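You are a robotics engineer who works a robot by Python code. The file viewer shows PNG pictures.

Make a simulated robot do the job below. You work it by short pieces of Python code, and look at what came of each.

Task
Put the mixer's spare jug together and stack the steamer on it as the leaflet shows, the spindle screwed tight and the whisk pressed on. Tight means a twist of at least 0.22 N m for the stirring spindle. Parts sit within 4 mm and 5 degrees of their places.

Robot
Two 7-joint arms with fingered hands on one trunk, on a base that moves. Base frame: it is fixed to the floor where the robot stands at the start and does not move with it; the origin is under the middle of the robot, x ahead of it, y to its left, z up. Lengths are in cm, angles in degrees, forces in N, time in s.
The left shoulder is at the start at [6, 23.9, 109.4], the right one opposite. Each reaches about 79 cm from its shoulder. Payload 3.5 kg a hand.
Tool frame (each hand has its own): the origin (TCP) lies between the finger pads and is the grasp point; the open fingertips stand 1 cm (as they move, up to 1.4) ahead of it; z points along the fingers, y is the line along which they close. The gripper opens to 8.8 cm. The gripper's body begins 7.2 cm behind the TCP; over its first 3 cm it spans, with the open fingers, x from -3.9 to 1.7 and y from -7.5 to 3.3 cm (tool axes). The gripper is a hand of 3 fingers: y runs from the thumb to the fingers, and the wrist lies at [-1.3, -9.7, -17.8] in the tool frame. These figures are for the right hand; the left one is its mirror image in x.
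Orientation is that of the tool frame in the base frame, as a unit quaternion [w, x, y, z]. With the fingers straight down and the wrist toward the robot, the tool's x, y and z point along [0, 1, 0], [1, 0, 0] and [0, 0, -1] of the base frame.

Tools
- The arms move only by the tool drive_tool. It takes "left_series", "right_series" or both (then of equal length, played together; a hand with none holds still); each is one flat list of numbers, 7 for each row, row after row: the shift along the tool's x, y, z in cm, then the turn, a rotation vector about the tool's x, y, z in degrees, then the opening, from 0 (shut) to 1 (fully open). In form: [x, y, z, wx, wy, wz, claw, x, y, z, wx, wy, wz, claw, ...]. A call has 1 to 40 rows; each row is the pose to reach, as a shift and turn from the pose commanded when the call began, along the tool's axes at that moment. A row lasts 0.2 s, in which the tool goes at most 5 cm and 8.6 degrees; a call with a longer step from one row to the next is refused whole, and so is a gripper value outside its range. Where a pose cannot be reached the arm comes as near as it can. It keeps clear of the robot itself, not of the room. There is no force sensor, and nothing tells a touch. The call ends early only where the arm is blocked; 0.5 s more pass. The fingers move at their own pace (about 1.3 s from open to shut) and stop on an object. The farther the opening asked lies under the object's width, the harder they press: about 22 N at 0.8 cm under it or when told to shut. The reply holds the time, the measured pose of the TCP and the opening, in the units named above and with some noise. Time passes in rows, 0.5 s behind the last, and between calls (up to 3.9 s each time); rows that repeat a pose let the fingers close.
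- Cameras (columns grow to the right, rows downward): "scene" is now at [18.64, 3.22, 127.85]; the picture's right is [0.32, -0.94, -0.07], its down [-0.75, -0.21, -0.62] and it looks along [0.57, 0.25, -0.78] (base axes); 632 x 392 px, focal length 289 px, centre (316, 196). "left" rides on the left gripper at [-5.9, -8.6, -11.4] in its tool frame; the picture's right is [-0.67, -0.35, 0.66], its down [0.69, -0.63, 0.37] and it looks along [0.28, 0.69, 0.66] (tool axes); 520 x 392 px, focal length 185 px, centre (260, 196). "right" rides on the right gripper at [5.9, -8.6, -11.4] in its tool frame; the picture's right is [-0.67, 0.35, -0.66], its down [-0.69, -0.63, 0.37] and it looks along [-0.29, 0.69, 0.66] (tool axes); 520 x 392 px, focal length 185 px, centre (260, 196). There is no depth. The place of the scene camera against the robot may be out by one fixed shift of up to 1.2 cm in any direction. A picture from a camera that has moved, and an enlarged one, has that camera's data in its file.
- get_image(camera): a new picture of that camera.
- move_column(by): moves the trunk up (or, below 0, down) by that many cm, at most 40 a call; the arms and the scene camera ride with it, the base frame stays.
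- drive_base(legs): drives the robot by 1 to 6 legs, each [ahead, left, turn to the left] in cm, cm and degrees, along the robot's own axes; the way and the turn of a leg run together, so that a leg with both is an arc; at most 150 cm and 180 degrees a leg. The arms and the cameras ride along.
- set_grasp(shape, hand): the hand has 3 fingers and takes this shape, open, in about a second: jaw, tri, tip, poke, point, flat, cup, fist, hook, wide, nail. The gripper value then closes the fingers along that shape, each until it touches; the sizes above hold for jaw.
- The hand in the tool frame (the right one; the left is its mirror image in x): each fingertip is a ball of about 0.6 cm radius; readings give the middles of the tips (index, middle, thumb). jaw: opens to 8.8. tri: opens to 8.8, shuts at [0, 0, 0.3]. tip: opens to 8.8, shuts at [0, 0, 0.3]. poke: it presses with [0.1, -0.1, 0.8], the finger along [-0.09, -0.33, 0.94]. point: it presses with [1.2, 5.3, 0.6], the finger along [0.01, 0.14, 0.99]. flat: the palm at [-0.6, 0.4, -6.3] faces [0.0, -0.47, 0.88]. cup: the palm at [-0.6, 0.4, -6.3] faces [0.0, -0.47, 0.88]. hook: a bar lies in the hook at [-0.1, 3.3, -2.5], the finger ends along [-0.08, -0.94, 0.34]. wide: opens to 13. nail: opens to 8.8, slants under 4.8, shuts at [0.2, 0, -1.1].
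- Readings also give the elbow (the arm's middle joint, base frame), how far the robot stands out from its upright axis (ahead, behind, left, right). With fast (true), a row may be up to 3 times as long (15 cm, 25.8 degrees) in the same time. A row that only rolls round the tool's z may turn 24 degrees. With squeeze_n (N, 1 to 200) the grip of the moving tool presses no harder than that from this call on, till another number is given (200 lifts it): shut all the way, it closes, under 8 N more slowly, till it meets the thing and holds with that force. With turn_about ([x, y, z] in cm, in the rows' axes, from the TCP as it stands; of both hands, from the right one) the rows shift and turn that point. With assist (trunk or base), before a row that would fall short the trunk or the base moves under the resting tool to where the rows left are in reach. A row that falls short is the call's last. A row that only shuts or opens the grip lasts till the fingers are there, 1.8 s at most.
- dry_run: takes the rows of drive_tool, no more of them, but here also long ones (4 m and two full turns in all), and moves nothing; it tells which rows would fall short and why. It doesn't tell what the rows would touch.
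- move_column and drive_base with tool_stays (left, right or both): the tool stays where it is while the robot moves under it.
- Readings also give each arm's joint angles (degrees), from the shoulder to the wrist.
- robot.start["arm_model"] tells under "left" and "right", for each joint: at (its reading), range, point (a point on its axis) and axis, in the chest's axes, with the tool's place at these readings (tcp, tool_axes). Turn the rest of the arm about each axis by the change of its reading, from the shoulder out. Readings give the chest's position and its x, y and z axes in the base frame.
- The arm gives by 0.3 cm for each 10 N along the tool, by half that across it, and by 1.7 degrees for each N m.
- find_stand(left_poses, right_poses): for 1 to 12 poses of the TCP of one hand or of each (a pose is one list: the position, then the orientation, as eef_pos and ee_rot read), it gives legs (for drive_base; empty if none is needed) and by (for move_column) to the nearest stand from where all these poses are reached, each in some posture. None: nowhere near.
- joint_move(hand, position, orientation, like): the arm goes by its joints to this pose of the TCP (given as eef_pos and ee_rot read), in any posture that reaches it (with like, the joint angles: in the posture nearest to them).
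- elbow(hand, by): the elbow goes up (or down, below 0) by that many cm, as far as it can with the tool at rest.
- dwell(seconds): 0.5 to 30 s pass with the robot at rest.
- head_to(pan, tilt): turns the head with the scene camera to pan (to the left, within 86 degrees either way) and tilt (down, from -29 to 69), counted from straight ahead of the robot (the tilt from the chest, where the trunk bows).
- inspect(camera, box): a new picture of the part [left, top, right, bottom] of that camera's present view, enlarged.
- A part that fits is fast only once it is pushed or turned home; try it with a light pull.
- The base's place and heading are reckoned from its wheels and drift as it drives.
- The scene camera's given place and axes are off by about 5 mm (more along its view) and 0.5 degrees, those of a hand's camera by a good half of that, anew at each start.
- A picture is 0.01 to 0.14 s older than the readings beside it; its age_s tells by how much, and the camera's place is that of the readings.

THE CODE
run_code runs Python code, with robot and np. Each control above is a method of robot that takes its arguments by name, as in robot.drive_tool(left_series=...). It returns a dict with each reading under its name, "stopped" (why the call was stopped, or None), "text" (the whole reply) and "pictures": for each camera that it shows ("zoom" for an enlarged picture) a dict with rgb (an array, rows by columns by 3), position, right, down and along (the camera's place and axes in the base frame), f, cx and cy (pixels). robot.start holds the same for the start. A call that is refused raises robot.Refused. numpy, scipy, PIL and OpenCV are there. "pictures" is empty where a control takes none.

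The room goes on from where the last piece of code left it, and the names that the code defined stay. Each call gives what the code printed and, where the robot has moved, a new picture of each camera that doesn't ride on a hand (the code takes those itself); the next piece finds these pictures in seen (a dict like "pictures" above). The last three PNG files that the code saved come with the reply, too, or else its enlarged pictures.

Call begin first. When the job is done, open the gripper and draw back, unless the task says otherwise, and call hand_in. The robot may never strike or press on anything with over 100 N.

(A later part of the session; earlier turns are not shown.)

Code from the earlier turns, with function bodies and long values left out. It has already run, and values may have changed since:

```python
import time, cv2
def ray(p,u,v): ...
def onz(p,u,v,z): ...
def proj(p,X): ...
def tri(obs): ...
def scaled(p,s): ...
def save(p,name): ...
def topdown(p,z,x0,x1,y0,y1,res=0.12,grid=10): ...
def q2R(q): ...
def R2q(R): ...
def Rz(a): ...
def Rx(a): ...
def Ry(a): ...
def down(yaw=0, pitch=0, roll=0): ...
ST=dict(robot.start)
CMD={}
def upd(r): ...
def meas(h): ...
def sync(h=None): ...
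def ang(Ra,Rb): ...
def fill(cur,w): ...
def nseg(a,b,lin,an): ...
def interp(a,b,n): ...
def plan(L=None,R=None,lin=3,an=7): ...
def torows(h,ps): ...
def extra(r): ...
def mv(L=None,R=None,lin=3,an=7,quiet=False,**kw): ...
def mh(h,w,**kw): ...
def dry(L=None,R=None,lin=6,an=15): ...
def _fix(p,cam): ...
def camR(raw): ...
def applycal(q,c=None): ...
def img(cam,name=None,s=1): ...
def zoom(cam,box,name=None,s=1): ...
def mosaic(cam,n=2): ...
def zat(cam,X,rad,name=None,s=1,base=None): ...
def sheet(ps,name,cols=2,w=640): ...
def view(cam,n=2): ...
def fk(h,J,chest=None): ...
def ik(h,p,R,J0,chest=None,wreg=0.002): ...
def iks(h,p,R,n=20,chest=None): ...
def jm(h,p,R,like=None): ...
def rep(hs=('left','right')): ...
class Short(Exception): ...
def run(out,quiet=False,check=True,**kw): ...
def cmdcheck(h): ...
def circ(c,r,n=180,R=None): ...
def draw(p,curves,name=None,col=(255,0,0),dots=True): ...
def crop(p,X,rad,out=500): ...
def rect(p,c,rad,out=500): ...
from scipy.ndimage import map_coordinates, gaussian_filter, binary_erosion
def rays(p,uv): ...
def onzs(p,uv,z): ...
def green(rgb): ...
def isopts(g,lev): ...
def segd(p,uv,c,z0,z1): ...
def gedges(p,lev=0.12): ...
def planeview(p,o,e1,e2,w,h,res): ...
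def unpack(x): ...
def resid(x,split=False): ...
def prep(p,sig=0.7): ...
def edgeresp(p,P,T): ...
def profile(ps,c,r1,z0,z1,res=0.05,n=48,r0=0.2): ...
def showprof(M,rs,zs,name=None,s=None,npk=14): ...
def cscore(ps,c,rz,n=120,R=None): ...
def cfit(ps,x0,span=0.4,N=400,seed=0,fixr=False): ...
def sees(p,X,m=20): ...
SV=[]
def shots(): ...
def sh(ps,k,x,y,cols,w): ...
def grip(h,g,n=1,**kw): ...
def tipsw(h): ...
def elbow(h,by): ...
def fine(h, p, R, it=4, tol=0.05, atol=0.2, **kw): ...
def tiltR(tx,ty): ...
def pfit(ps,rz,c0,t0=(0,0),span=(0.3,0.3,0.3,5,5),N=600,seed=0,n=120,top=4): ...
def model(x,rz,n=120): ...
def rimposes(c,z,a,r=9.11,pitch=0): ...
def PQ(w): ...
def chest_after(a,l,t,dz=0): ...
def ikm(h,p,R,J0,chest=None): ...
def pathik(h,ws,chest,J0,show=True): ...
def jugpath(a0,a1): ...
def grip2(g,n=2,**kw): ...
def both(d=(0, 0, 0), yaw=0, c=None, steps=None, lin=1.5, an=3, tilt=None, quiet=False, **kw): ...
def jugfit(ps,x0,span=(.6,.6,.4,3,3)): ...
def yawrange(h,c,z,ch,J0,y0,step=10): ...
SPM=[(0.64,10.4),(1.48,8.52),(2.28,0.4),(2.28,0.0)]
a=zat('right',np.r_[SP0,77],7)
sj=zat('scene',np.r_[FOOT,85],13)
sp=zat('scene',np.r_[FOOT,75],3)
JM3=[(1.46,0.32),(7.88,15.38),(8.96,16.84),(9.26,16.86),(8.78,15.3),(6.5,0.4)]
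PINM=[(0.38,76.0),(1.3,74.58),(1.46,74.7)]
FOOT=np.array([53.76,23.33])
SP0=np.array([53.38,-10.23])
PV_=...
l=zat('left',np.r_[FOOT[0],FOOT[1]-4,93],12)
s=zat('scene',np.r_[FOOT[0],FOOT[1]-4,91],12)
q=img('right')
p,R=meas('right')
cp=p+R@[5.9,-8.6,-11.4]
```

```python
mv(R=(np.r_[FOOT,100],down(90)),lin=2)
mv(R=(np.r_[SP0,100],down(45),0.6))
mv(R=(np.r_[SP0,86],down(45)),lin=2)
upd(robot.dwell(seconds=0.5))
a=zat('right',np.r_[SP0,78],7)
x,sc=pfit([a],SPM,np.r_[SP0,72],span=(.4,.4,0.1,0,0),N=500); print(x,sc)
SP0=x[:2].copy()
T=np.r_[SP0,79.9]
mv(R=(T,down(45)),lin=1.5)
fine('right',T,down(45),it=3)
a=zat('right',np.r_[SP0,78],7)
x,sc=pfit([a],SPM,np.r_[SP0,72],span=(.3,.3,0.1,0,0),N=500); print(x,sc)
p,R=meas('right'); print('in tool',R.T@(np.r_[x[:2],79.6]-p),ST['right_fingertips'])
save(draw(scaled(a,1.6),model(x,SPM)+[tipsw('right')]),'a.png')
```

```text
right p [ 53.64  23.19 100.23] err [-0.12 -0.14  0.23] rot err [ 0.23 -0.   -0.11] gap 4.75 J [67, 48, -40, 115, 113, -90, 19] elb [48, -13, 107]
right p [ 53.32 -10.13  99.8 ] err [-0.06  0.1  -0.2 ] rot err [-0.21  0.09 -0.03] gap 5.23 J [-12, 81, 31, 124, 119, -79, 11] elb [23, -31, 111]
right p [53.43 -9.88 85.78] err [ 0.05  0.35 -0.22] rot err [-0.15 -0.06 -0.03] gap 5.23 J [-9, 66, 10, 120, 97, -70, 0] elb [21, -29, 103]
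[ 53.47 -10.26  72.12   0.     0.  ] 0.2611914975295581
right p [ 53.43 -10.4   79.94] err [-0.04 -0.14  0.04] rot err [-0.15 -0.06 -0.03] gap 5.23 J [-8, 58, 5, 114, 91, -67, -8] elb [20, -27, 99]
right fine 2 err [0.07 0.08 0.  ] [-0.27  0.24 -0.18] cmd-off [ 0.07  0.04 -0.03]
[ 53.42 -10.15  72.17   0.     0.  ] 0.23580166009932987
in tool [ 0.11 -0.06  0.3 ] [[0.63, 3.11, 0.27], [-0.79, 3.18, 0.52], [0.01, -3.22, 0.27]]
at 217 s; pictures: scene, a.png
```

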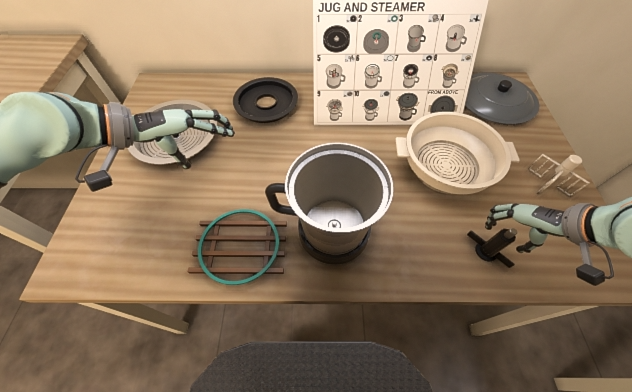

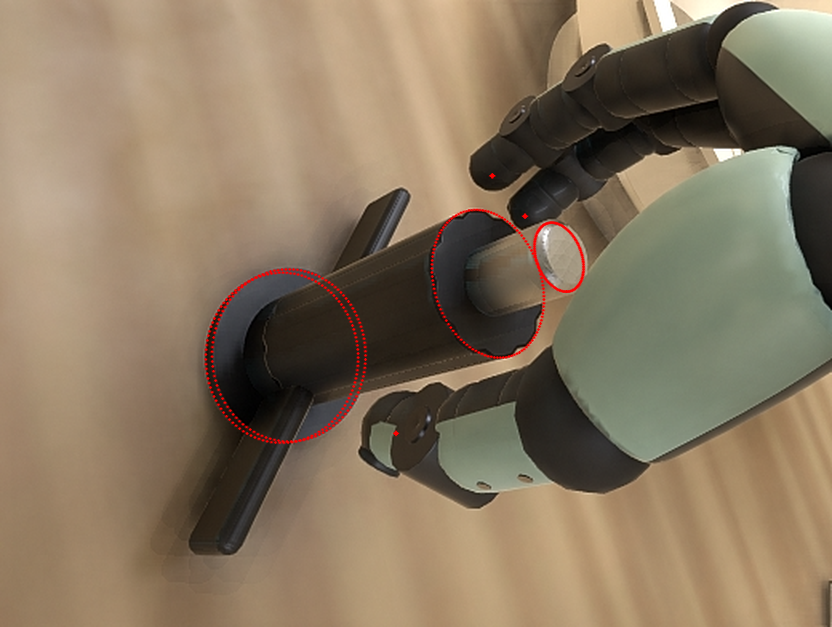

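```python
grip('right',0.38,2)
grip('right',0.0,3,squeeze_n=6); print(ST['right_finger_gap'],ST['right_fingertips'])
grip('right',0.0,3,squeeze_n=16); print(ST['right_finger_gap'],ST['right_fingertips'])
p0=CMD['right'][0]
mv(R=(p0+[0,0,2],None),lin=0.7)
mv(R=(p0+[0,0,8],None),lin=2)
upd(robot.dwell(seconds=0.5))
def spfit(cams=('right','scene'),x0=None,span=(.5,.5,.3,4,4),show=None,N=800):
    p,R=meas('right'); c=p+R@[0,0,3]; ps=[zat(cn,c,7) for cn in cams]
    if x0 is None: x0=np.r_[p+R@[0,0,7.85],0,0]
    # fit about the grip point so that tilt and shift are decoupled
    Mz=[(r,z-7.6) for r,z in SPM]; g0=x0[:3]+tiltR(*x0[3:])@[0,0,7.6]
    x,sc=pfit(ps,Mz,g0,x0[3:],span=span,N=N); x=np.r_[x[:3]+tiltR(*x[3:])@[0,0,-7.6],x[3:]]
    ax=tiltR(*x[3:])@[0,0,1]
    print('spindle bottom',x,round(sc,3),'in tool',R.T@(x[:3]-p),'axis',R.T@ax)
    if show: sheet([draw(scaled(q,1.3),model(x,SPM)) for q in ps],show,2,680)
    return x,ps
x,ps=spfit(show='a.png')
print(ST['right_finger_gap'],ST['right_fingertips'])
```

```text
2.4 [[0.74, 1.81, 0.31], [-0.71, 1.81, 0.36], [-0.03, -1.85, 0.31]]
2.25 [[0.69, 1.7, 0.29], [-0.83, 1.67, 0.31], [0.01, -1.84, 0.19]]
right p [ 53.38 -10.22  81.94] err [-0.16 -0.    0.07] rot err [-0.15 -0.01 -0.25] gap 2.18 J [-9, 61, 6, 116, 93, -68, -4] elb [21, -28, 100]
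right p [ 53.35 -10.19  87.81] err [-0.19  0.03 -0.06] rot err [-0.15 -0.01 -0.25] gap 2.18 J [-10, 68, 14, 121, 100, -71, 2] elb [21, -30, 104]
spindle bottom [ 53.22 -10.18  80.05  -0.57   0.41] 0.242 in tool [ 0.11 -0.06  7.73] axis [ 0.    0.01 -1.  ]
2.18 [[0.69, 1.7, 0.29], [-0.83, 1.67, 0.31], [0.01, -1.84, 0.19]]
at 224 s; pictures: scene, a.png
```

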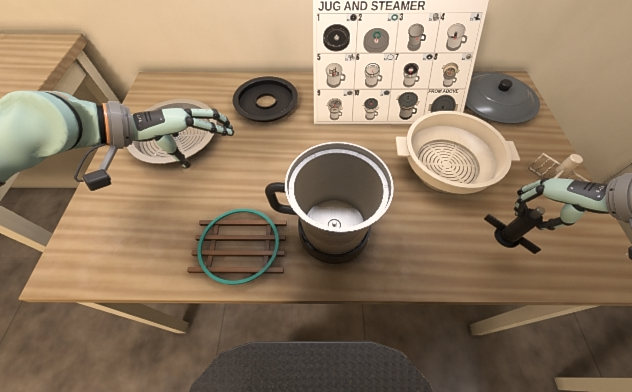

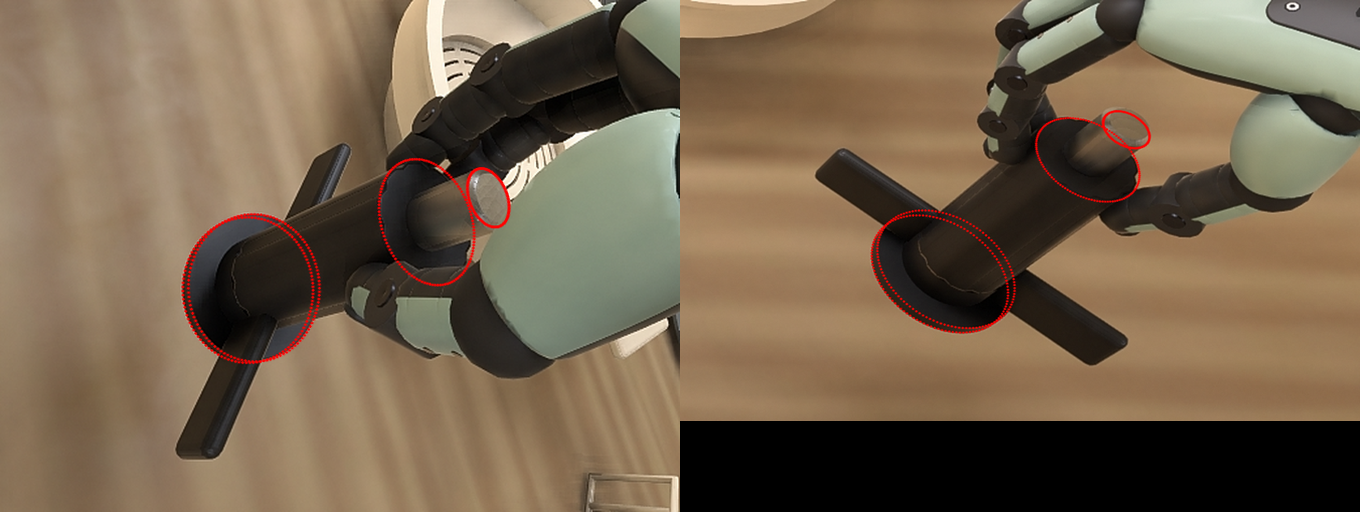

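```python
SPT=np.array([0.11,-0.06,7.78])
Y0=150
mv(R=(np.r_[SP0,103],down(60)),lin=2.5)
dry(R=[(np.r_[FOOT,103],down(Y0)),(np.r_[FOOT,83],down(Y0)),(np.r_[FOOT,82.5],down(30))])
mv(R=(np.r_[FOOT,103],down(Y0)),lin=2.5,an=6)
T=np.r_[FOOT+[-0.15,0],77.6]-down(Y0)@SPT
mv(R=(T+[0,0,6],down(Y0)),lin=2)
mv(R=(T,down(Y0)),lin=1)
upd(robot.dwell(seconds=0.5))
def injug(name='a.png',cams=('right','scene')):
    p,R=meas('right'); ims=[]; out={}
    for cn in cams:
        b=img(cn)
        q=zat(cn,np.r_[FOOT,86],15 if cn=='right' else 12,base=b); z=zat(cn,np.r_[FOOT,80],6,base=b)
        xj,sj=pfit([q],JM3[1:5],np.r_[FOOT,74.4],span=(.4,.4,.2,0,0),N=300)
        out[cn]=(xj,q,z); print(cn,'jug',xj[:3],round(sj,2))
    # shift each view so that the jug is at its nominal place
    zs=[]
    for cn in cams:
        xj,q,z=out[cn]; z=dict(z); z['position']=z['position']-(xj[:3]-np.r_[FOOT,74.4]); zs.append(z)
    return zs,out
zs,out=injug()
Mz=[(r,z-7.6) for r,z in SPM]
def spfit2(zs,g0,t0=(0,0),span=(.4,.4,.3,3,3),N=700,name='a.png'):
    x,sc=pfit(zs,Mz,g0,t0,span=span,N=N); g=x[:3].copy(); x=np.r_[x[:3]+tiltR(*x[3:])@[0,0,-7.6],x[3:]]
    print('spindle bottom',x,'off',x[:2]-FOOT,'grip off',g[:2]-FOOT,round(sc,3))
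    if name: sheet([draw(scaled(q,1.3),model(x,SPM,60)+[np.r_[FOOT,76.0]]) for q in zs],name,2,680)
    return x
p,R=meas('right'); x=spfit2(zs,p+[0.1,0,-0.2])
```

```text
right p [ 53.52 -10.42 103.13] err [ 0.05 -0.16  0.13] rot err [-0.14 -0.08 -0.02] gap 2.18 J [-7, 85, 30, 116, 136, -87, -4] elb [24, -31, 113]
18 rows: ['every row is in reach']
right p [ 53.99  23.37 102.74] err [ 0.23  0.04 -0.26] rot err [ 0.06 -0.1  -0.25] gap 2.13 J [81, 38, -47, 89, 159, -124, -26] elb [51, -5, 112]
right p [53.75 23.65 91.21] err [ 0.14  0.19 -0.17] rot err [-0.1  -0.06 -0.25] gap 2.11 J [66, 32, -46, 88, 142, -121, -35] elb [49, -5, 103]
right p [53.59 23.54 85.52] err [-0.02  0.08  0.14] rot err [-0.1  -0.06 -0.25] gap 2.11 J [60, 28, -46, 84, 134, -119, -41] elb [47, -4, 100]
right jug [53.51 23.44 74.32] 0.28
scene jug [53.77 23.31 74.4 ] 0.46
spindle bottom [53.53 23.61 77.62  0.56 -0.48] off [-0.23  0.28] grip off [-0.29  0.21] 0.242
at 233 s; pictures: scene, a.png
```

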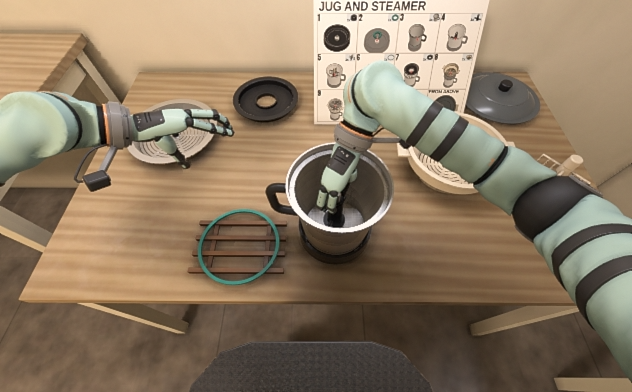

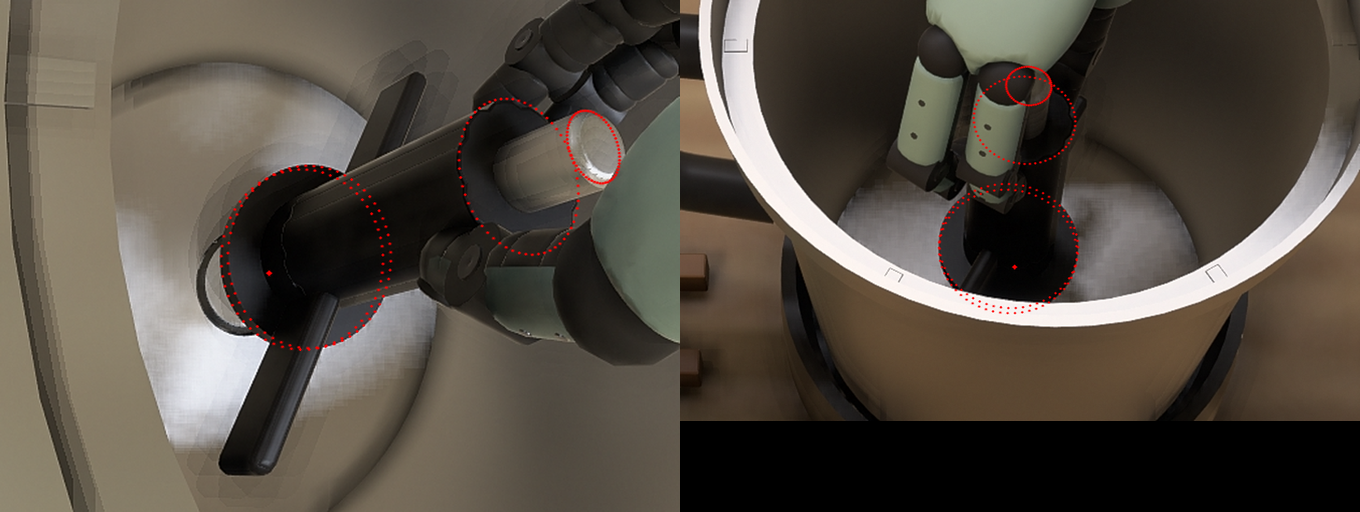

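```python
p,R=meas('right'); print(p,p+R@SPT,ST['right_fingertips'])
zr=zat('right',np.r_[FOOT,78.5],6.5); zs_=zat('scene',np.r_[FOOT,80],6)
x1,sc=pfit([zr],[(1.46,74.7),(1.3,74.58),(6.5,74.8)],np.r_[FOOT,0],span=(.5,.5,0,0,0),N=600); print('floor in right',x1,sc)
for q in(zr,zs_):
    x2,sc=pfit([q],[(2.28,0.4),(2.28,0)],p+R@SPT,span=(.6,.6,0,0,0),N=600); print('flange',x2,sc)
x3,sc=pfit([zr],SPM[:2],p+R@SPT,span=(.6,.6,0,0,0),N=600); print('top',x3,sc)
q=out['right'][1]
sheet([draw(scaled(zr,1.5),model(x1,[(1.46,74.7),(1.3,74.58),(6.5,74.8)])+model(np.r_[p+R@SPT,0,0],SPM)),draw(scaled(q,1.5),model(out['right'][0],JM3))],'a.png',2,780)
```

```text
[53.6  23.55 85.55] [53.63 23.43 77.77] [[0.8, 1.62, 0.32], [-0.85, 1.59, 0.35], [0.07, -1.85, 0.28]]
floor in right [53.52 23.48  0.    0.    0.  ] 0.17275638234108887
flange [53.33 23.62 77.77  0.    0.  ] 0.35183029936373317
flange [53.49 23.59 77.77  0.    0.  ] 0.301832278067153
top [53.37 23.45 77.77  0.    0.  ] 0.17194536598140123
at 233 s; pictures: a.png
```

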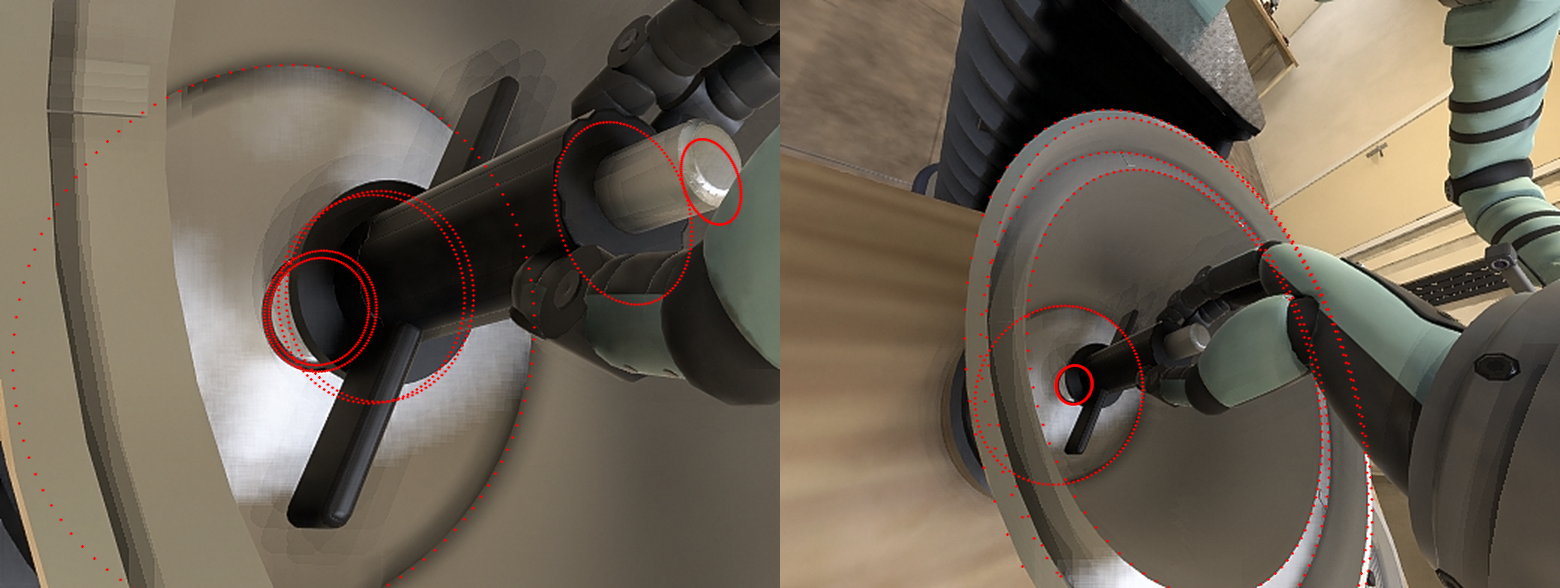

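```python
def nudge(h,d,yaw=0,n=2,about=None,**kw):
    p,R,g=CMD[h]; d=np.array(d,float); c=p if about is None else np.r_[about[:2],p[2]]
    out=[(c+d*k/n+Rz(yaw*k/n)@(p-c),Rz(yaw*k/n)@R,g) for k in range(1,n+1)]
    return run({h:out},**kw)
FLM=[(1.46,74.7),(1.3,74.58),(6.5,74.8)]
def spmeas(zb,name='a.png'):
    p,R=meas('right')
    br=img('right'); bs=img('scene')
    zr=zat('right',np.r_[FOOT,78.5],6.5,base=br); zs_=zat('scene',np.r_[FOOT,80],6,base=bs); q=zat('right',np.r_[FOOT,86],15,base=br); sj=zat('scene',np.r_[FOOT,86],12,base=bs)
    x0,sc=pfit([q],JM3[1:],np.r_[FOOT+[-.15,.05],74.4],span=(.4,.4,.15,0,0),N=500); print('jug in right',x0[:3],round(sc,2))
    x1,sc=pfit([sj],JM3[1:5],np.r_[FOOT,74.4],span=(.3,.3,0,0,0),N=100); print('jug in scene',x1[:3],round(sc,2))
    zr=dict(zr); zr['position']=zr['position']-(x0[:3]-np.r_[FOOT,74.4]); zs_=dict(zs_); zs_['position']=zs_['position']-(x1[:3]-np.r_[FOOT,74.4])
    for nm,qq in(('right',zr),('scene',zs_)):
        x2,sc=pfit([qq],[(2.28,0.4),(2.28,0)],np.r_[FOOT,zb],span=(.5,.5,0,0,0),N=400); print(' flange off',nm,x2[:2]-FOOT,round(sc,2))
    x=spfit2([zr,zs_],np.r_[FOOT,zb+7.6],name=name)
    print(' TCP',p,ST['right_finger_gap'],ST['right_fingertips'])
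    return x,x0
nudge('right',[0.21,-0.25,-1.15],n=4)
x,x0=spmeas(76.45)
```

```text
right p [53.75 23.22 83.97] err [-0.07  0.01 -0.26] rot err [-0.1  -0.06 -0.25] gap 2.11 J [59, 28, -46, 83, 132, -119, -44] elb [47, -5, 99]
jug in right [53.51 23.27 74.37] 0.21
jug in scene [53.77 23.31 74.4 ] 0.44
 flange off right [ 0.1  -0.18] 0.2
 flange off scene [-0.05 -0.06] 0.27
spindle bottom [53.8  23.28 76.22  0.63 -0.25] off [ 0.04 -0.05] grip off [ 0.   -0.13] 0.206
 TCP [53.75 23.22 83.97] 2.11 [[0.8, 1.62, 0.32], [-0.85, 1.59, 0.35], [0.07, -1.85, 0.28]]
at 234 s; pictures: scene, a.png
```

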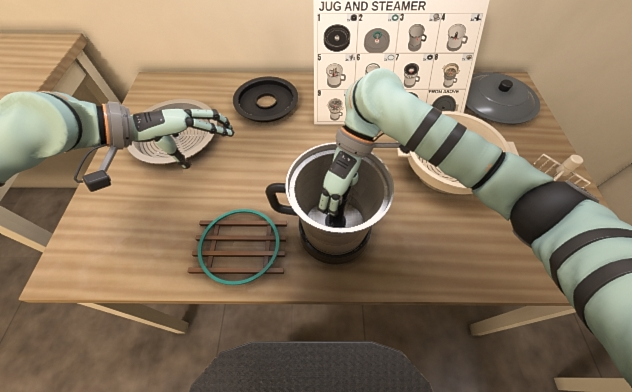

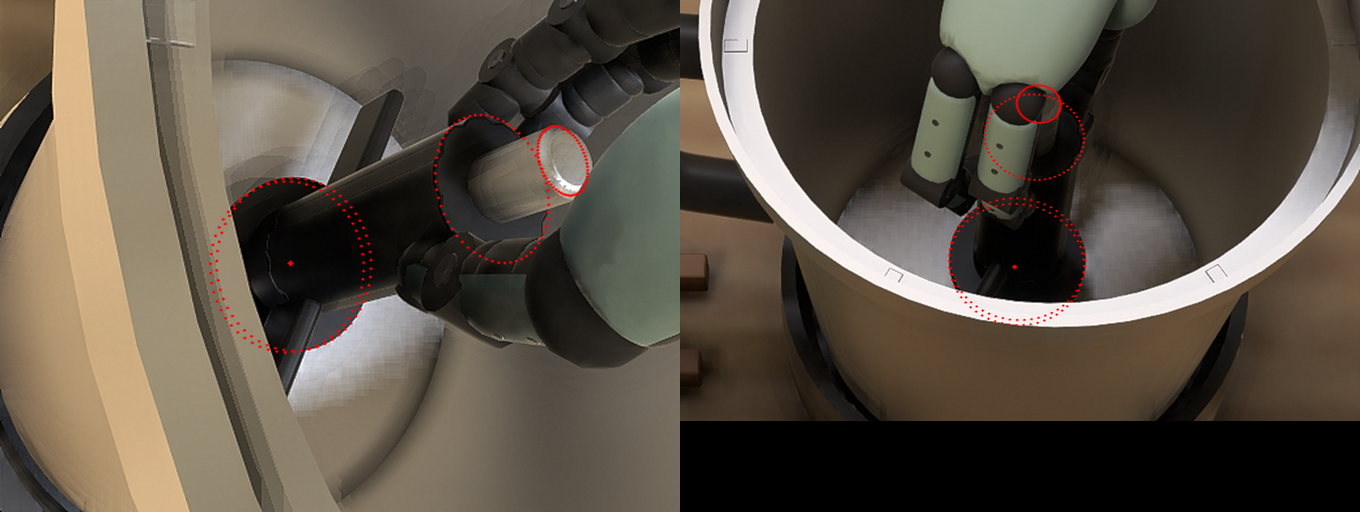

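```python
for k in range(2):
    nudge('right',[0,0,-0.35],n=3)
    x,x0=spmeas(meas('right')[0][2]-7.75)
```

```text
right p [53.89 23.28 83.98] err [0.07 0.07 0.1 ] rot err [-0.1  -0.06 -0.25] gap 2.08 J [59, 27, -46, 82, 132, -119, -44] elb [46, -4, 99]
jug in right [53.61 23.29 74.51] 0.2
jug in scene [53.76 23.31 74.4 ] 0.44
 flange off right [ 0.19 -0.11] 0.18
 flange off scene [ 0.04 -0.02] 0.27
spindle bottom [53.91 23.3  76.01 -0.22  0.17] off [ 0.15 -0.03] grip off [0.17 0.  ] 0.199
 TCP [53.89 23.28 83.98] 2.08 [[0.8, 1.62, 0.32], [-0.85, 1.59, 0.35], [-0.1, -1.74, 0.31]]
right p [53.89 23.44 83.59] err [0.07 0.23 0.06] rot err [-0.1  -0.06 -0.25] gap 2.08 J [59, 27, -46, 82, 132, -119, -44] elb [46, -4, 99]
jug in right [53.63 23.04 74.39] 0.19
jug in scene [53.77 23.32 74.4 ] 0.44
 flange off right [0.09 0.19] 0.19
 flange off scene [ 0.05 -0.01] 0.26
spindle bottom [53.95 23.32 75.71 -3.2  -1.34] off [ 0.19 -0.01] grip off [0.01 0.42] 0.172
 TCP [53.89 23.44 83.59] 2.08 [[0.8, 1.62, 0.32], [-0.85, 1.59, 0.35], [-0.1, -1.74, 0.31]]
at 236 s; pictures: scene, a.png
```

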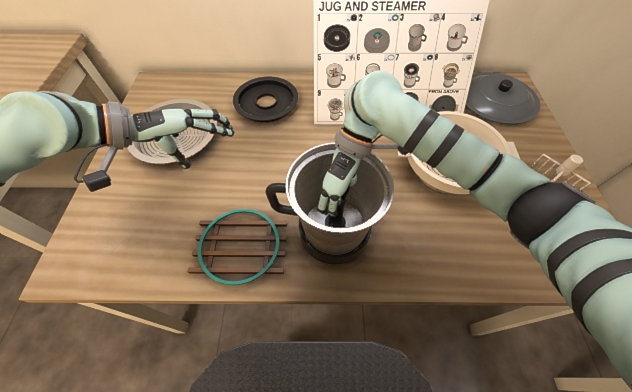

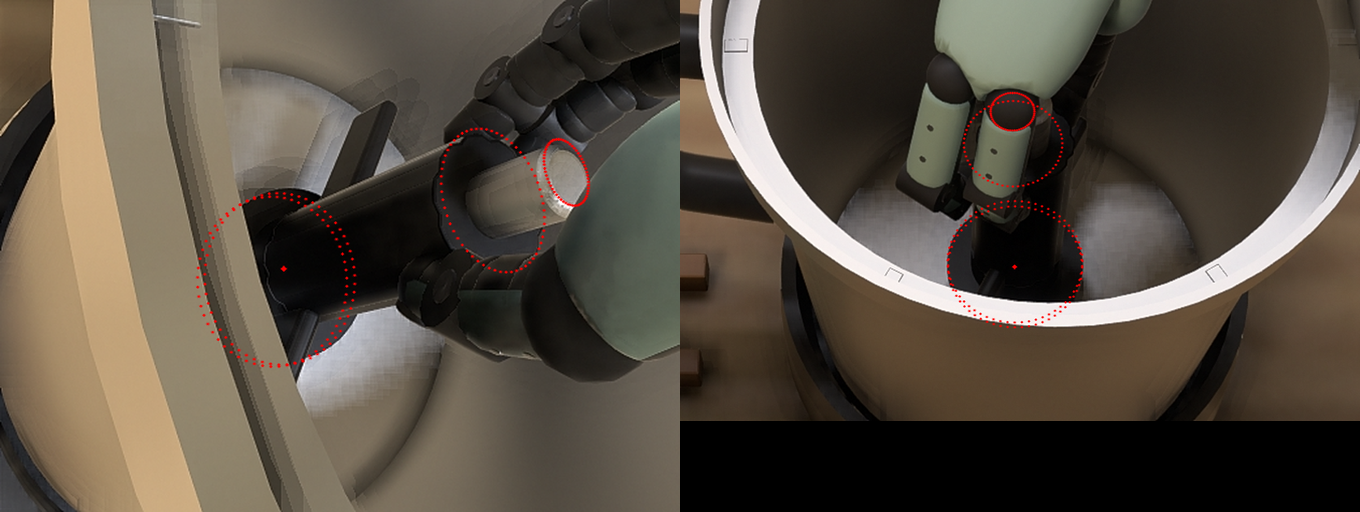

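```python
dry(L=[([56,47,104],down(-45),0.2),([59,40,104],down(-40,5),0.2)])
mv(L=[([56,47,104],down(-45),0.2),([59,40,104],down(-40,5),0.2)])
upd(robot.dwell(seconds=0.5))
def spmeas2(zb=None,name='a.png',cams=('left','scene'),fitjug=True):
    p,R=meas('right'); zs=[]
    if zb is None: zb=p[2]-7.75
    for cn in cams:
        b=img(cn); z=zat(cn,np.r_[FOOT,80],6,base=b); q=zat(cn,np.r_[FOOT,87],11,base=b)
        x1,sc=pfit([q],JM3[1:5],np.r_[FOOT,74.4],span=(.3,.3,0,0,0),N=150); print('jug in',cn,x1[:2]-FOOT,round(sc,2),end='; ')
        z=dict(z); z['position']=z['position']-(x1[:3]-np.r_[FOOT,74.4]); zs.append(z)
    print()
    x=spfit2(zs,np.r_[FOOT,zb+7.6],span=(.3,.3,.4,2,2),name=name)
    return x,zs
x,zs=spmeas2()
tp=zoom('right',[200,170,320,260]); TP0=tp
save(scaled(tp,1.2),'b.png')
```

```text
4 rows: ['every row is in reach']
left p [ 59.22  40.06 103.92] err [ 0.22  0.06 -0.08] rot err [ 0.23 -0.34  0.34] gap 1.77 J [87, 62, -60, 108, 109, -79, 40] elb [35, 68, 119]
jug in left [ 0.01 -0.11] 0.33; jug in scene [ 0.01 -0.01] 0.44; 
spindle bottom [53.82 23.32 75.65 -0.24  0.88] off [ 0.06 -0.01] grip off [0.18 0.02] 0.192
at 239 s; pictures: scene, a.png, b.png
```

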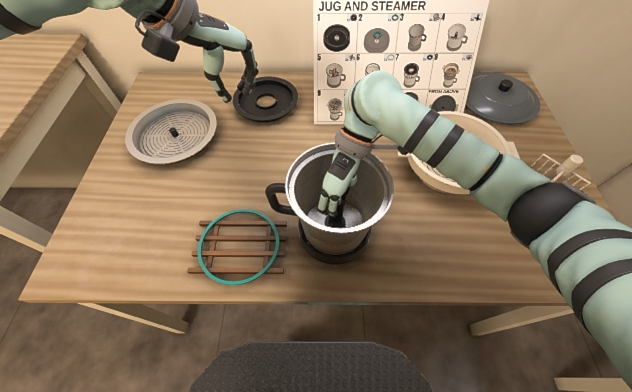

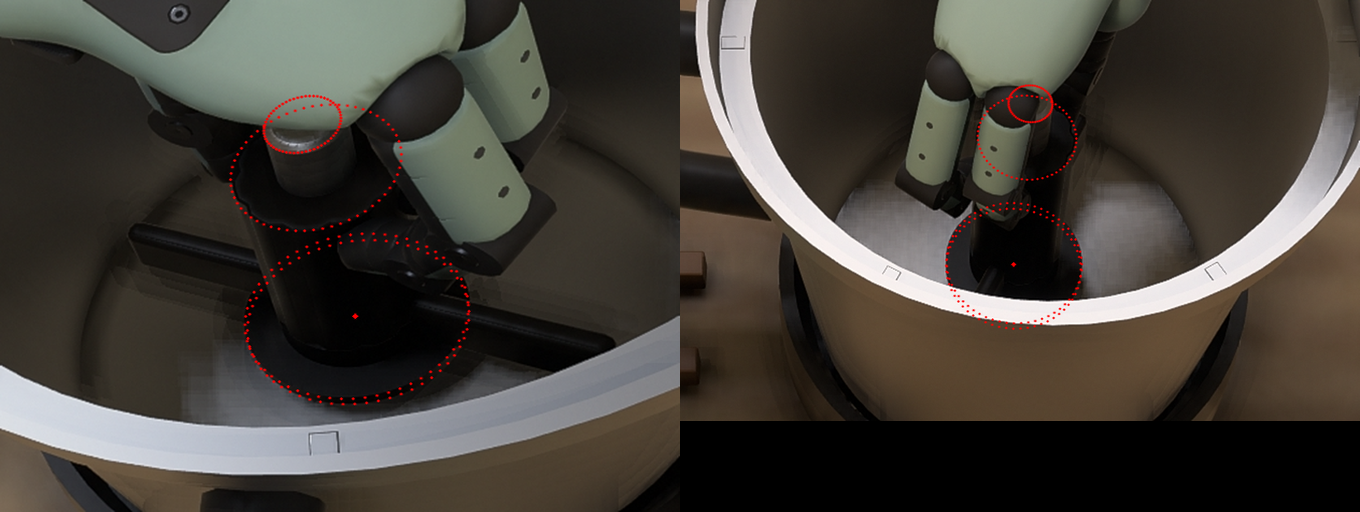

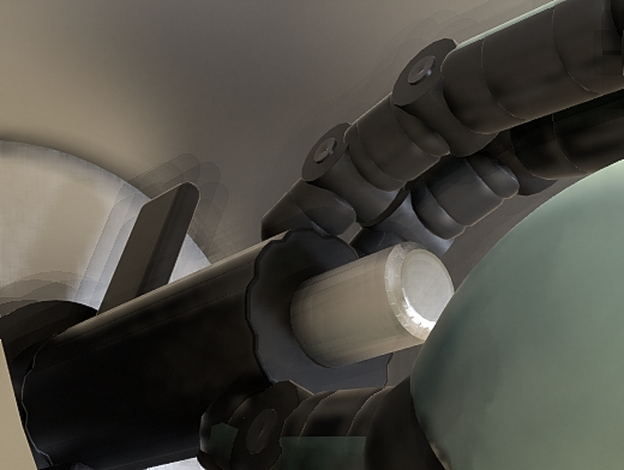

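```python
def gray(p): return cv2.cvtColor(p['rgb'],cv2.COLOR_RGB2GRAY).astype(np.float32)
def tmatch(p0,p1,box,s=40):
    x0,y0,x1,y1=box; T=cv2.GaussianBlur(gray(p0),(0,0),1)[y0:y1,x0:x1]; X0=max(0,x0-s);Y0_=max(0,y0-s)
    m=cv2.matchTemplate(cv2.GaussianBlur(gray(p1),(0,0),1)[Y0_:y1+s,X0:x1+s],T,cv2.TM_CCOEFF_NORMED); j,i=np.unravel_index(m.argmax(),m.shape)
    di=dj=0
    if 0<i<m.shape[1]-1 and 0<j<m.shape[0]-1:
        di=.5*(m[j,i-1]-m[j,i+1])/(m[j,i-1]-2*m[j,i]+m[j,i+1]); dj=.5*(m[j-1,i]-m[j+1,i])/(m[j-1,i]-2*m[j,i]+m[j+1,i])
    return np.array([X0+i+di-x0,Y0_+j+dj-y0]),round(float(m[j,i]),2)
p,R=meas('right'); print('px per mm up',proj(TP0,p+[0,0,2.8])-proj(TP0,p+[0,0,2.7]))
def inhand():
    t=zoom('right',[200,170,320,260]); print('tip shift px',tmatch(TP0,t,(300,195,365,285))); return t
for k in range(2):
    nudge('right',[0,0,-0.3],n=3); inhand()
    x,zs=spmeas2()
```

```text
px per mm up [ 4.54 -1.59]
right p [53.85 23.16 83.31] err [ 0.03 -0.05  0.08] rot err [ 0.06 -0.1  -0.25] gap 2.15 J [58, 27, -46, 82, 131, -118, -45] elb [46, -4, 99]
tip shift px (array([-1.45, -0.91]), 0.99)
jug in left [ 0.01 -0.11] 0.33; jug in scene [ 0.02 -0.01] 0.44; 
spindle bottom [53.76 23.32 75.85 -1.34  0.32] off [-0.   -0.01] grip off [0.04 0.17] 0.172
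right p [53.91 23.26 83.15] err [0.09 0.05 0.22] rot err [ 0.06 -0.1  -0.25] gap 2.17 J [58, 27, -46, 82, 131, -118, -45] elb [47, -4, 99]
tip shift px (array([-0.3 , -3.01]), 0.99)
jug in left [ 0.07 -0.15] 0.33; jug in scene [ 0.06 -0.05] 0.43; 
spindle bottom [53.77 23.36 75.39 -0.54  0.02] off [0.01 0.03] grip off [0.01 0.11] 0.165
at 240 s; pictures: scene, a.png
```

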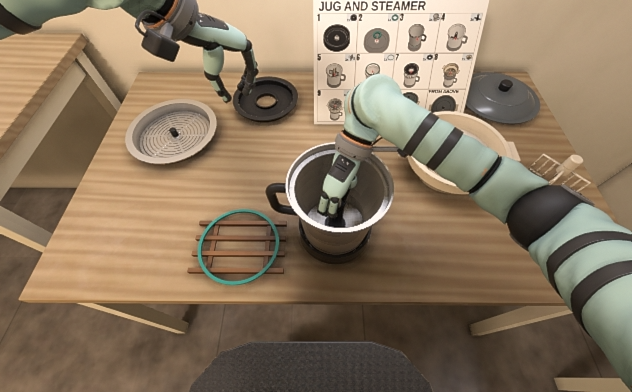

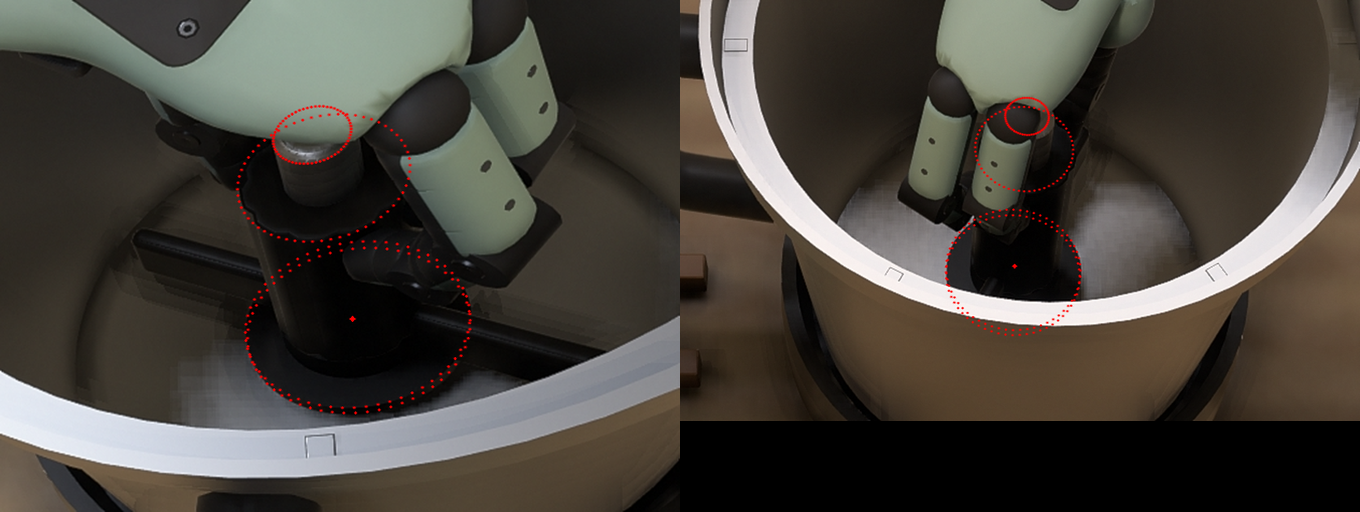

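```python
AX=np.array([53.76,23.29]); OFF=np.array([0.08,0.05,0])
def pose_at(yw,z): R=down(yw); return (np.r_[AX,z]-R@OFF,R)
def curyaw(h='right'): R=CMD[h][1]; return np.degrees(np.arctan2(R[1,1],R[0,1]))
def stroke(y1,z1=None,step=8,g=None,**kw):
    y0=curyaw(); 
    if y0<-90: y0+=360
    z0=CMD['right'][0][2]; z1=z0 if z1 is None else z1; n=max(1,int(np.ceil(abs(y1-y0)/step)))
    g=CMD['right'][2] if g is None else g
    return run({'right':[pose_at(y0+(y1-y0)*k/n,z0+(z1-z0)*k/n)+(g,) for k in range(1,n+1)]},**kw)
def look(name='a.png'):
    s=zat('scene',np.r_[FOOT[0],FOOT[1]+2,84],13); l=zat('left',np.r_[FOOT,80],7.5)
    if name: sheet([s,l],name,2,680)
    return s,l
print(CMD['right'][0],pose_at(150,0)[0])
s0,l0=look(None)
stroke(90); inhand(); s1,l1=look(None)
stroke(30,CMD['right'][0][2]-0.05); inhand(); s2,l2=look(None)
print(ST['right_fingertips'])
sheet([s0,s1,s2,l0,l1,l2],'a.png',3,520)
```

```text
[53.82 23.21 82.93] [53.84 23.33  0.  ]
right p [53.99 23.2  82.94] err [ 0.15 -0.04  0.01] rot err [-0.11 -0.23 -0.34] gap 2.18 J [41, 33, -37, 107, 90, -89, 0] elb [40, -10, 94]
tip shift px (array([ 0.38, -4.96]), 0.87)
right p [53.91 23.28 82.95] err [0.15 0.08 0.07] rot err [-0.11 -0.2  -0.41] gap 2.18 J [30, 20, -38, 120, 47, -109, 68] elb [34, -6, 89]
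tip shift px (array([ 2.21, -7.25]), 0.85)
[[0.8, 1.62, 0.32], [-0.85, 1.59, 0.35], [-0.11, -1.79, 0.27]]
at 244 s; pictures: scene, a.png
```

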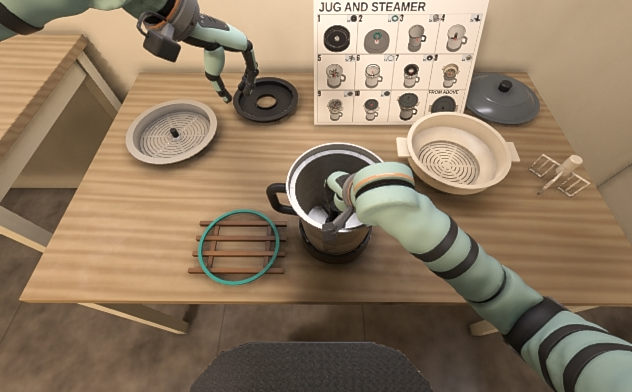

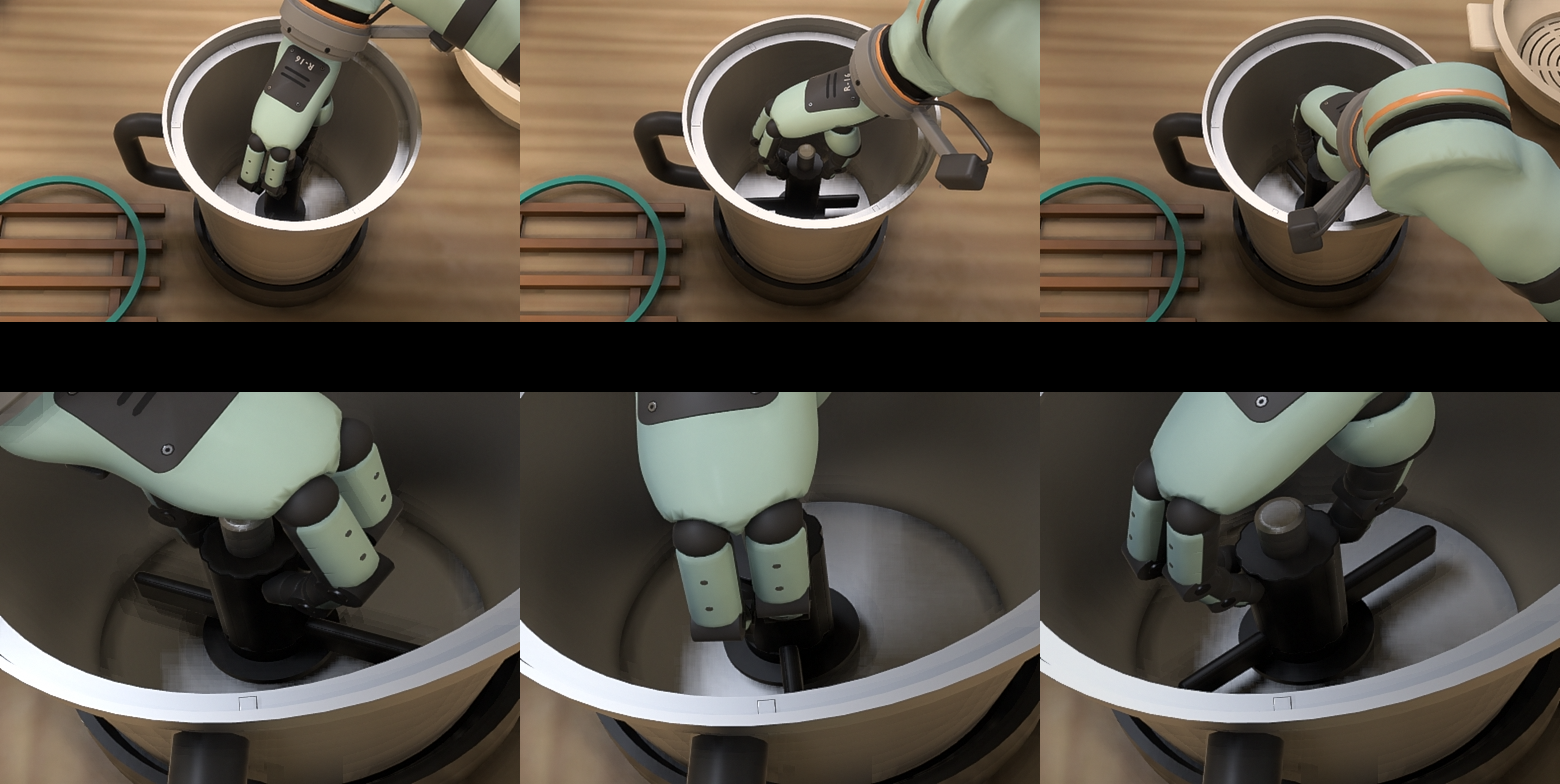

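```python
grip('right',0.52,2)
elbow('right',7)
# blade model from the first views
def linescore(ps,segs,n=30):
    t=np.linspace(0,1,n)[:,None]; P=np.array([a+(b-a)*t for a,b in segs]); T=np.array([np.tile((b-a)/np.linalg.norm(b-a),(n,1)) for a,b in segs])
    return sum(edgeresp(p,P,T).mean() for p in ps)/len(ps)
def bladesegs(c,a,zt=2.3,w=0.2,r0=2.4,r1=5.0):
    u=np.array([np.cos(np.radians(a)),np.sin(np.radians(a)),0]); v=np.array([-u[1],u[0],0]); c=np.array(c[:3],float)
    return [(c+s*r0*u+t*w*v+[0,0,z],c+s*r1*u+t*w*v+[0,0,z]) for s in(1,-1) for t in(1,-1) for z in zt]
print(tri([sh(SV,0,197,381-301,4,400),sh(SV,3,1329,396-301,4,400)]),tri([sh(SV,0,186,576-301,4,400),sh(SV,3,1477,498-301,4,400)]))
x,zs=spmeas2(75.2)
```

```text
[]
right p [53.88 23.22 82.83] err [ 0.12  0.02 -0.05] rot err [-0.07 -0.36 -0.16] gap 4.61 J [46, 36, -56, 121, 52, -99, 86] elb [42, -11, 96]
(array([56.73, -6.25, 74.35]), [0.01, 0.01]) (array([ 50.1 , -14.  ,  74.54]), [0.06, 0.06])
jug in left [ 0.15 -0.04] 0.42; jug in scene [ 0.11 -0.08] 0.42; 
spindle bottom [53.78 23.34 75.18 -0.21 -0.35] off [0.02 0.01] grip off [-0.03  0.04] 0.198
at 247 s; pictures: scene, a.png
```

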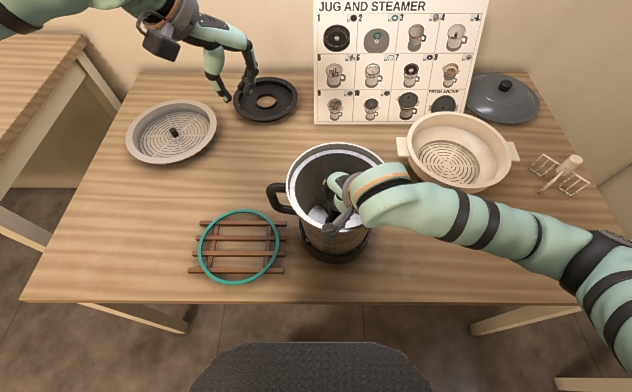

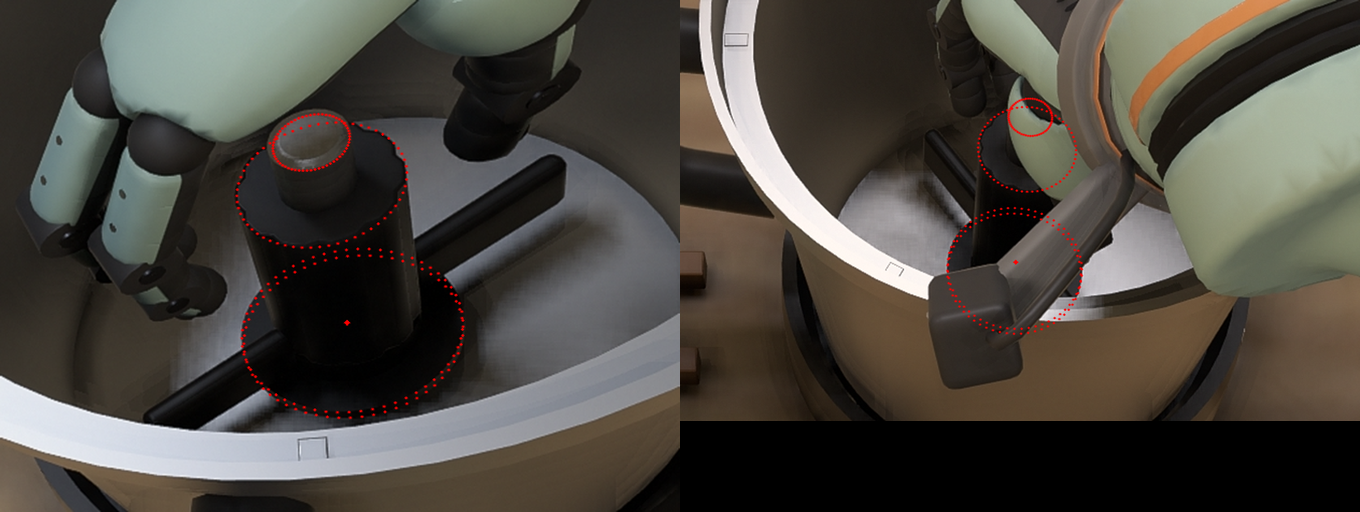

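```python
def jugyaw(ps,c,a0=98.6,span=12,z=89.78):
    # six small pads on the ledge
    def segs(a):
        out=[]
        for k in range(6):
            u=np.array([np.cos(np.radians(a+60*k)),np.sin(np.radians(a+60*k)),0]); v=np.array([-u[1],u[0],0]); cc=np.r_[c[:2],z]
            out+=[(cc+8.05*u+t*0.2*v,cc+8.55*u+t*0.2*v) for t in(1,-1)]
        return out
    As=np.arange(a0-span,a0+span,0.1); sc=np.array([linescore(ps,segs(a),8) for a in As]); sc=gaussian_filter(sc,2)
    return As[sc.argmax()],sc.max()
def bladeyaw(ps,c,a0=None,span=90):
    As=np.arange(0,180,0.5) if a0 is None else np.arange(a0-span,a0+span,0.25)
    sc=np.array([linescore(ps,bladesegs(c,a,zt=(2.35,1.1)),20) for a in As]); sc=gaussian_filter(sc,2)
    return As[sc.argmax()],sc.max()
HIST=[]; JY=98.6
def state(name='a.png',zb=None):
    global JY
    bl=img('left'); bs=img('scene')
    ql=zat('left',np.r_[FOOT,88],10.5,base=bl); qs=zat('scene',np.r_[FOOT,89],10.5,base=bs); zl=zat('left',np.r_[FOOT,80],6.5,base=bl)
    xl,_=pfit([ql],JM3[1:],np.r_[FOOT,74.4],span=(.5,.5,0,0,0),N=300); xs_,_=pfit([qs],JM3[1:5],np.r_[FOOT,74.4],span=(.5,.5,0,0,0),N=300)
    zb=zb or (HIST[-1][0] if HIST else 75.2)
    Z=np.arange(zb-0.5,zb+0.4,0.01); sc=gaussian_filter(np.array([cscore([zl],np.r_[xl[:2],z],SPM[1:]) for z in Z]),2); z=Z[sc.argmax()]
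    b,sb=bladeyaw([zl],np.r_[xl[:2],z])
    JY,sj=jugyaw([qs],xs_,JY,20)
    HIST.append((z,b,JY)); print('jug(left)',xl[:2],'jug(scene)',xs_[:2],'spindle z %.2f blade %.1f (%.2f) jug yaw %.1f (%.2f)'%(z,b,sb,JY,sj))
    if name:
        B=np.vstack([np.linspace(a,b_,12) for a,b_ in bladesegs(np.r_[xl[:2],z],b,zt=(2.35,))])
        u=np.array([np.cos(np.radians(JY)),np.sin(np.radians(JY)),0])
        sheet([draw(zl,model(np.r_[xl[:2],z,0,0],SPM,50)+[B]),draw(qs,[np.r_[xs_[:2],89.78]+np.outer(np.linspace(6,13,15),u)])],name,2,600)
    return xs_[:2]
c=state(None)
def cycle(y0=150,y1=30,sq=12,z=None,dz=-0.06):
    z=z or CMD['right'][0][2]
    stroke(y0,z,step=15,g=0.52,quiet=True)
    grip('right',0.36,1); grip('right',0.0,3,squeeze_n=sq); print('gap',ST['right_finger_gap'],ST['right_fingertips'])
    stroke(y1,z+dz,step=8); print('    ',ST['right_fingertips'])
    grip('right',0.52,2); upd(robot.dwell(seconds=0.5))
AX=AX+(c-FOOT); FOOT=c.copy()
cycle(z=82.85)
c=state()
```

```text
jug(left) [53.9  23.28] jug(scene) [53.86 23.25] spindle z 75.14 blade 40.5 (0.26) jug yaw 107.4 (0.09)
gap 2.2 [[0.72, 1.73, 0.27], [-0.68, 1.56, 0.29], [-0.05, -1.79, 0.22]]
right p [53.92 23.1  83.08] err [ 0.06 -0.02  0.29] rot err [ 0.23 -0.53 -0.26] gap 2.17 J [49, 38, -59, 121, 52, -97, 89] elb [43, -11, 97]
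     [[0.72, 1.73, 0.27], [-0.76, 1.63, 0.26], [0.0, -1.87, 0.29]]
jug(left) [53.86 23.37] jug(scene) [53.81 23.34] spindle z 75.09 blade 176.0 (0.06) jug yaw 97.6 (0.11)
at 258 s; pictures: scene, a.png
```

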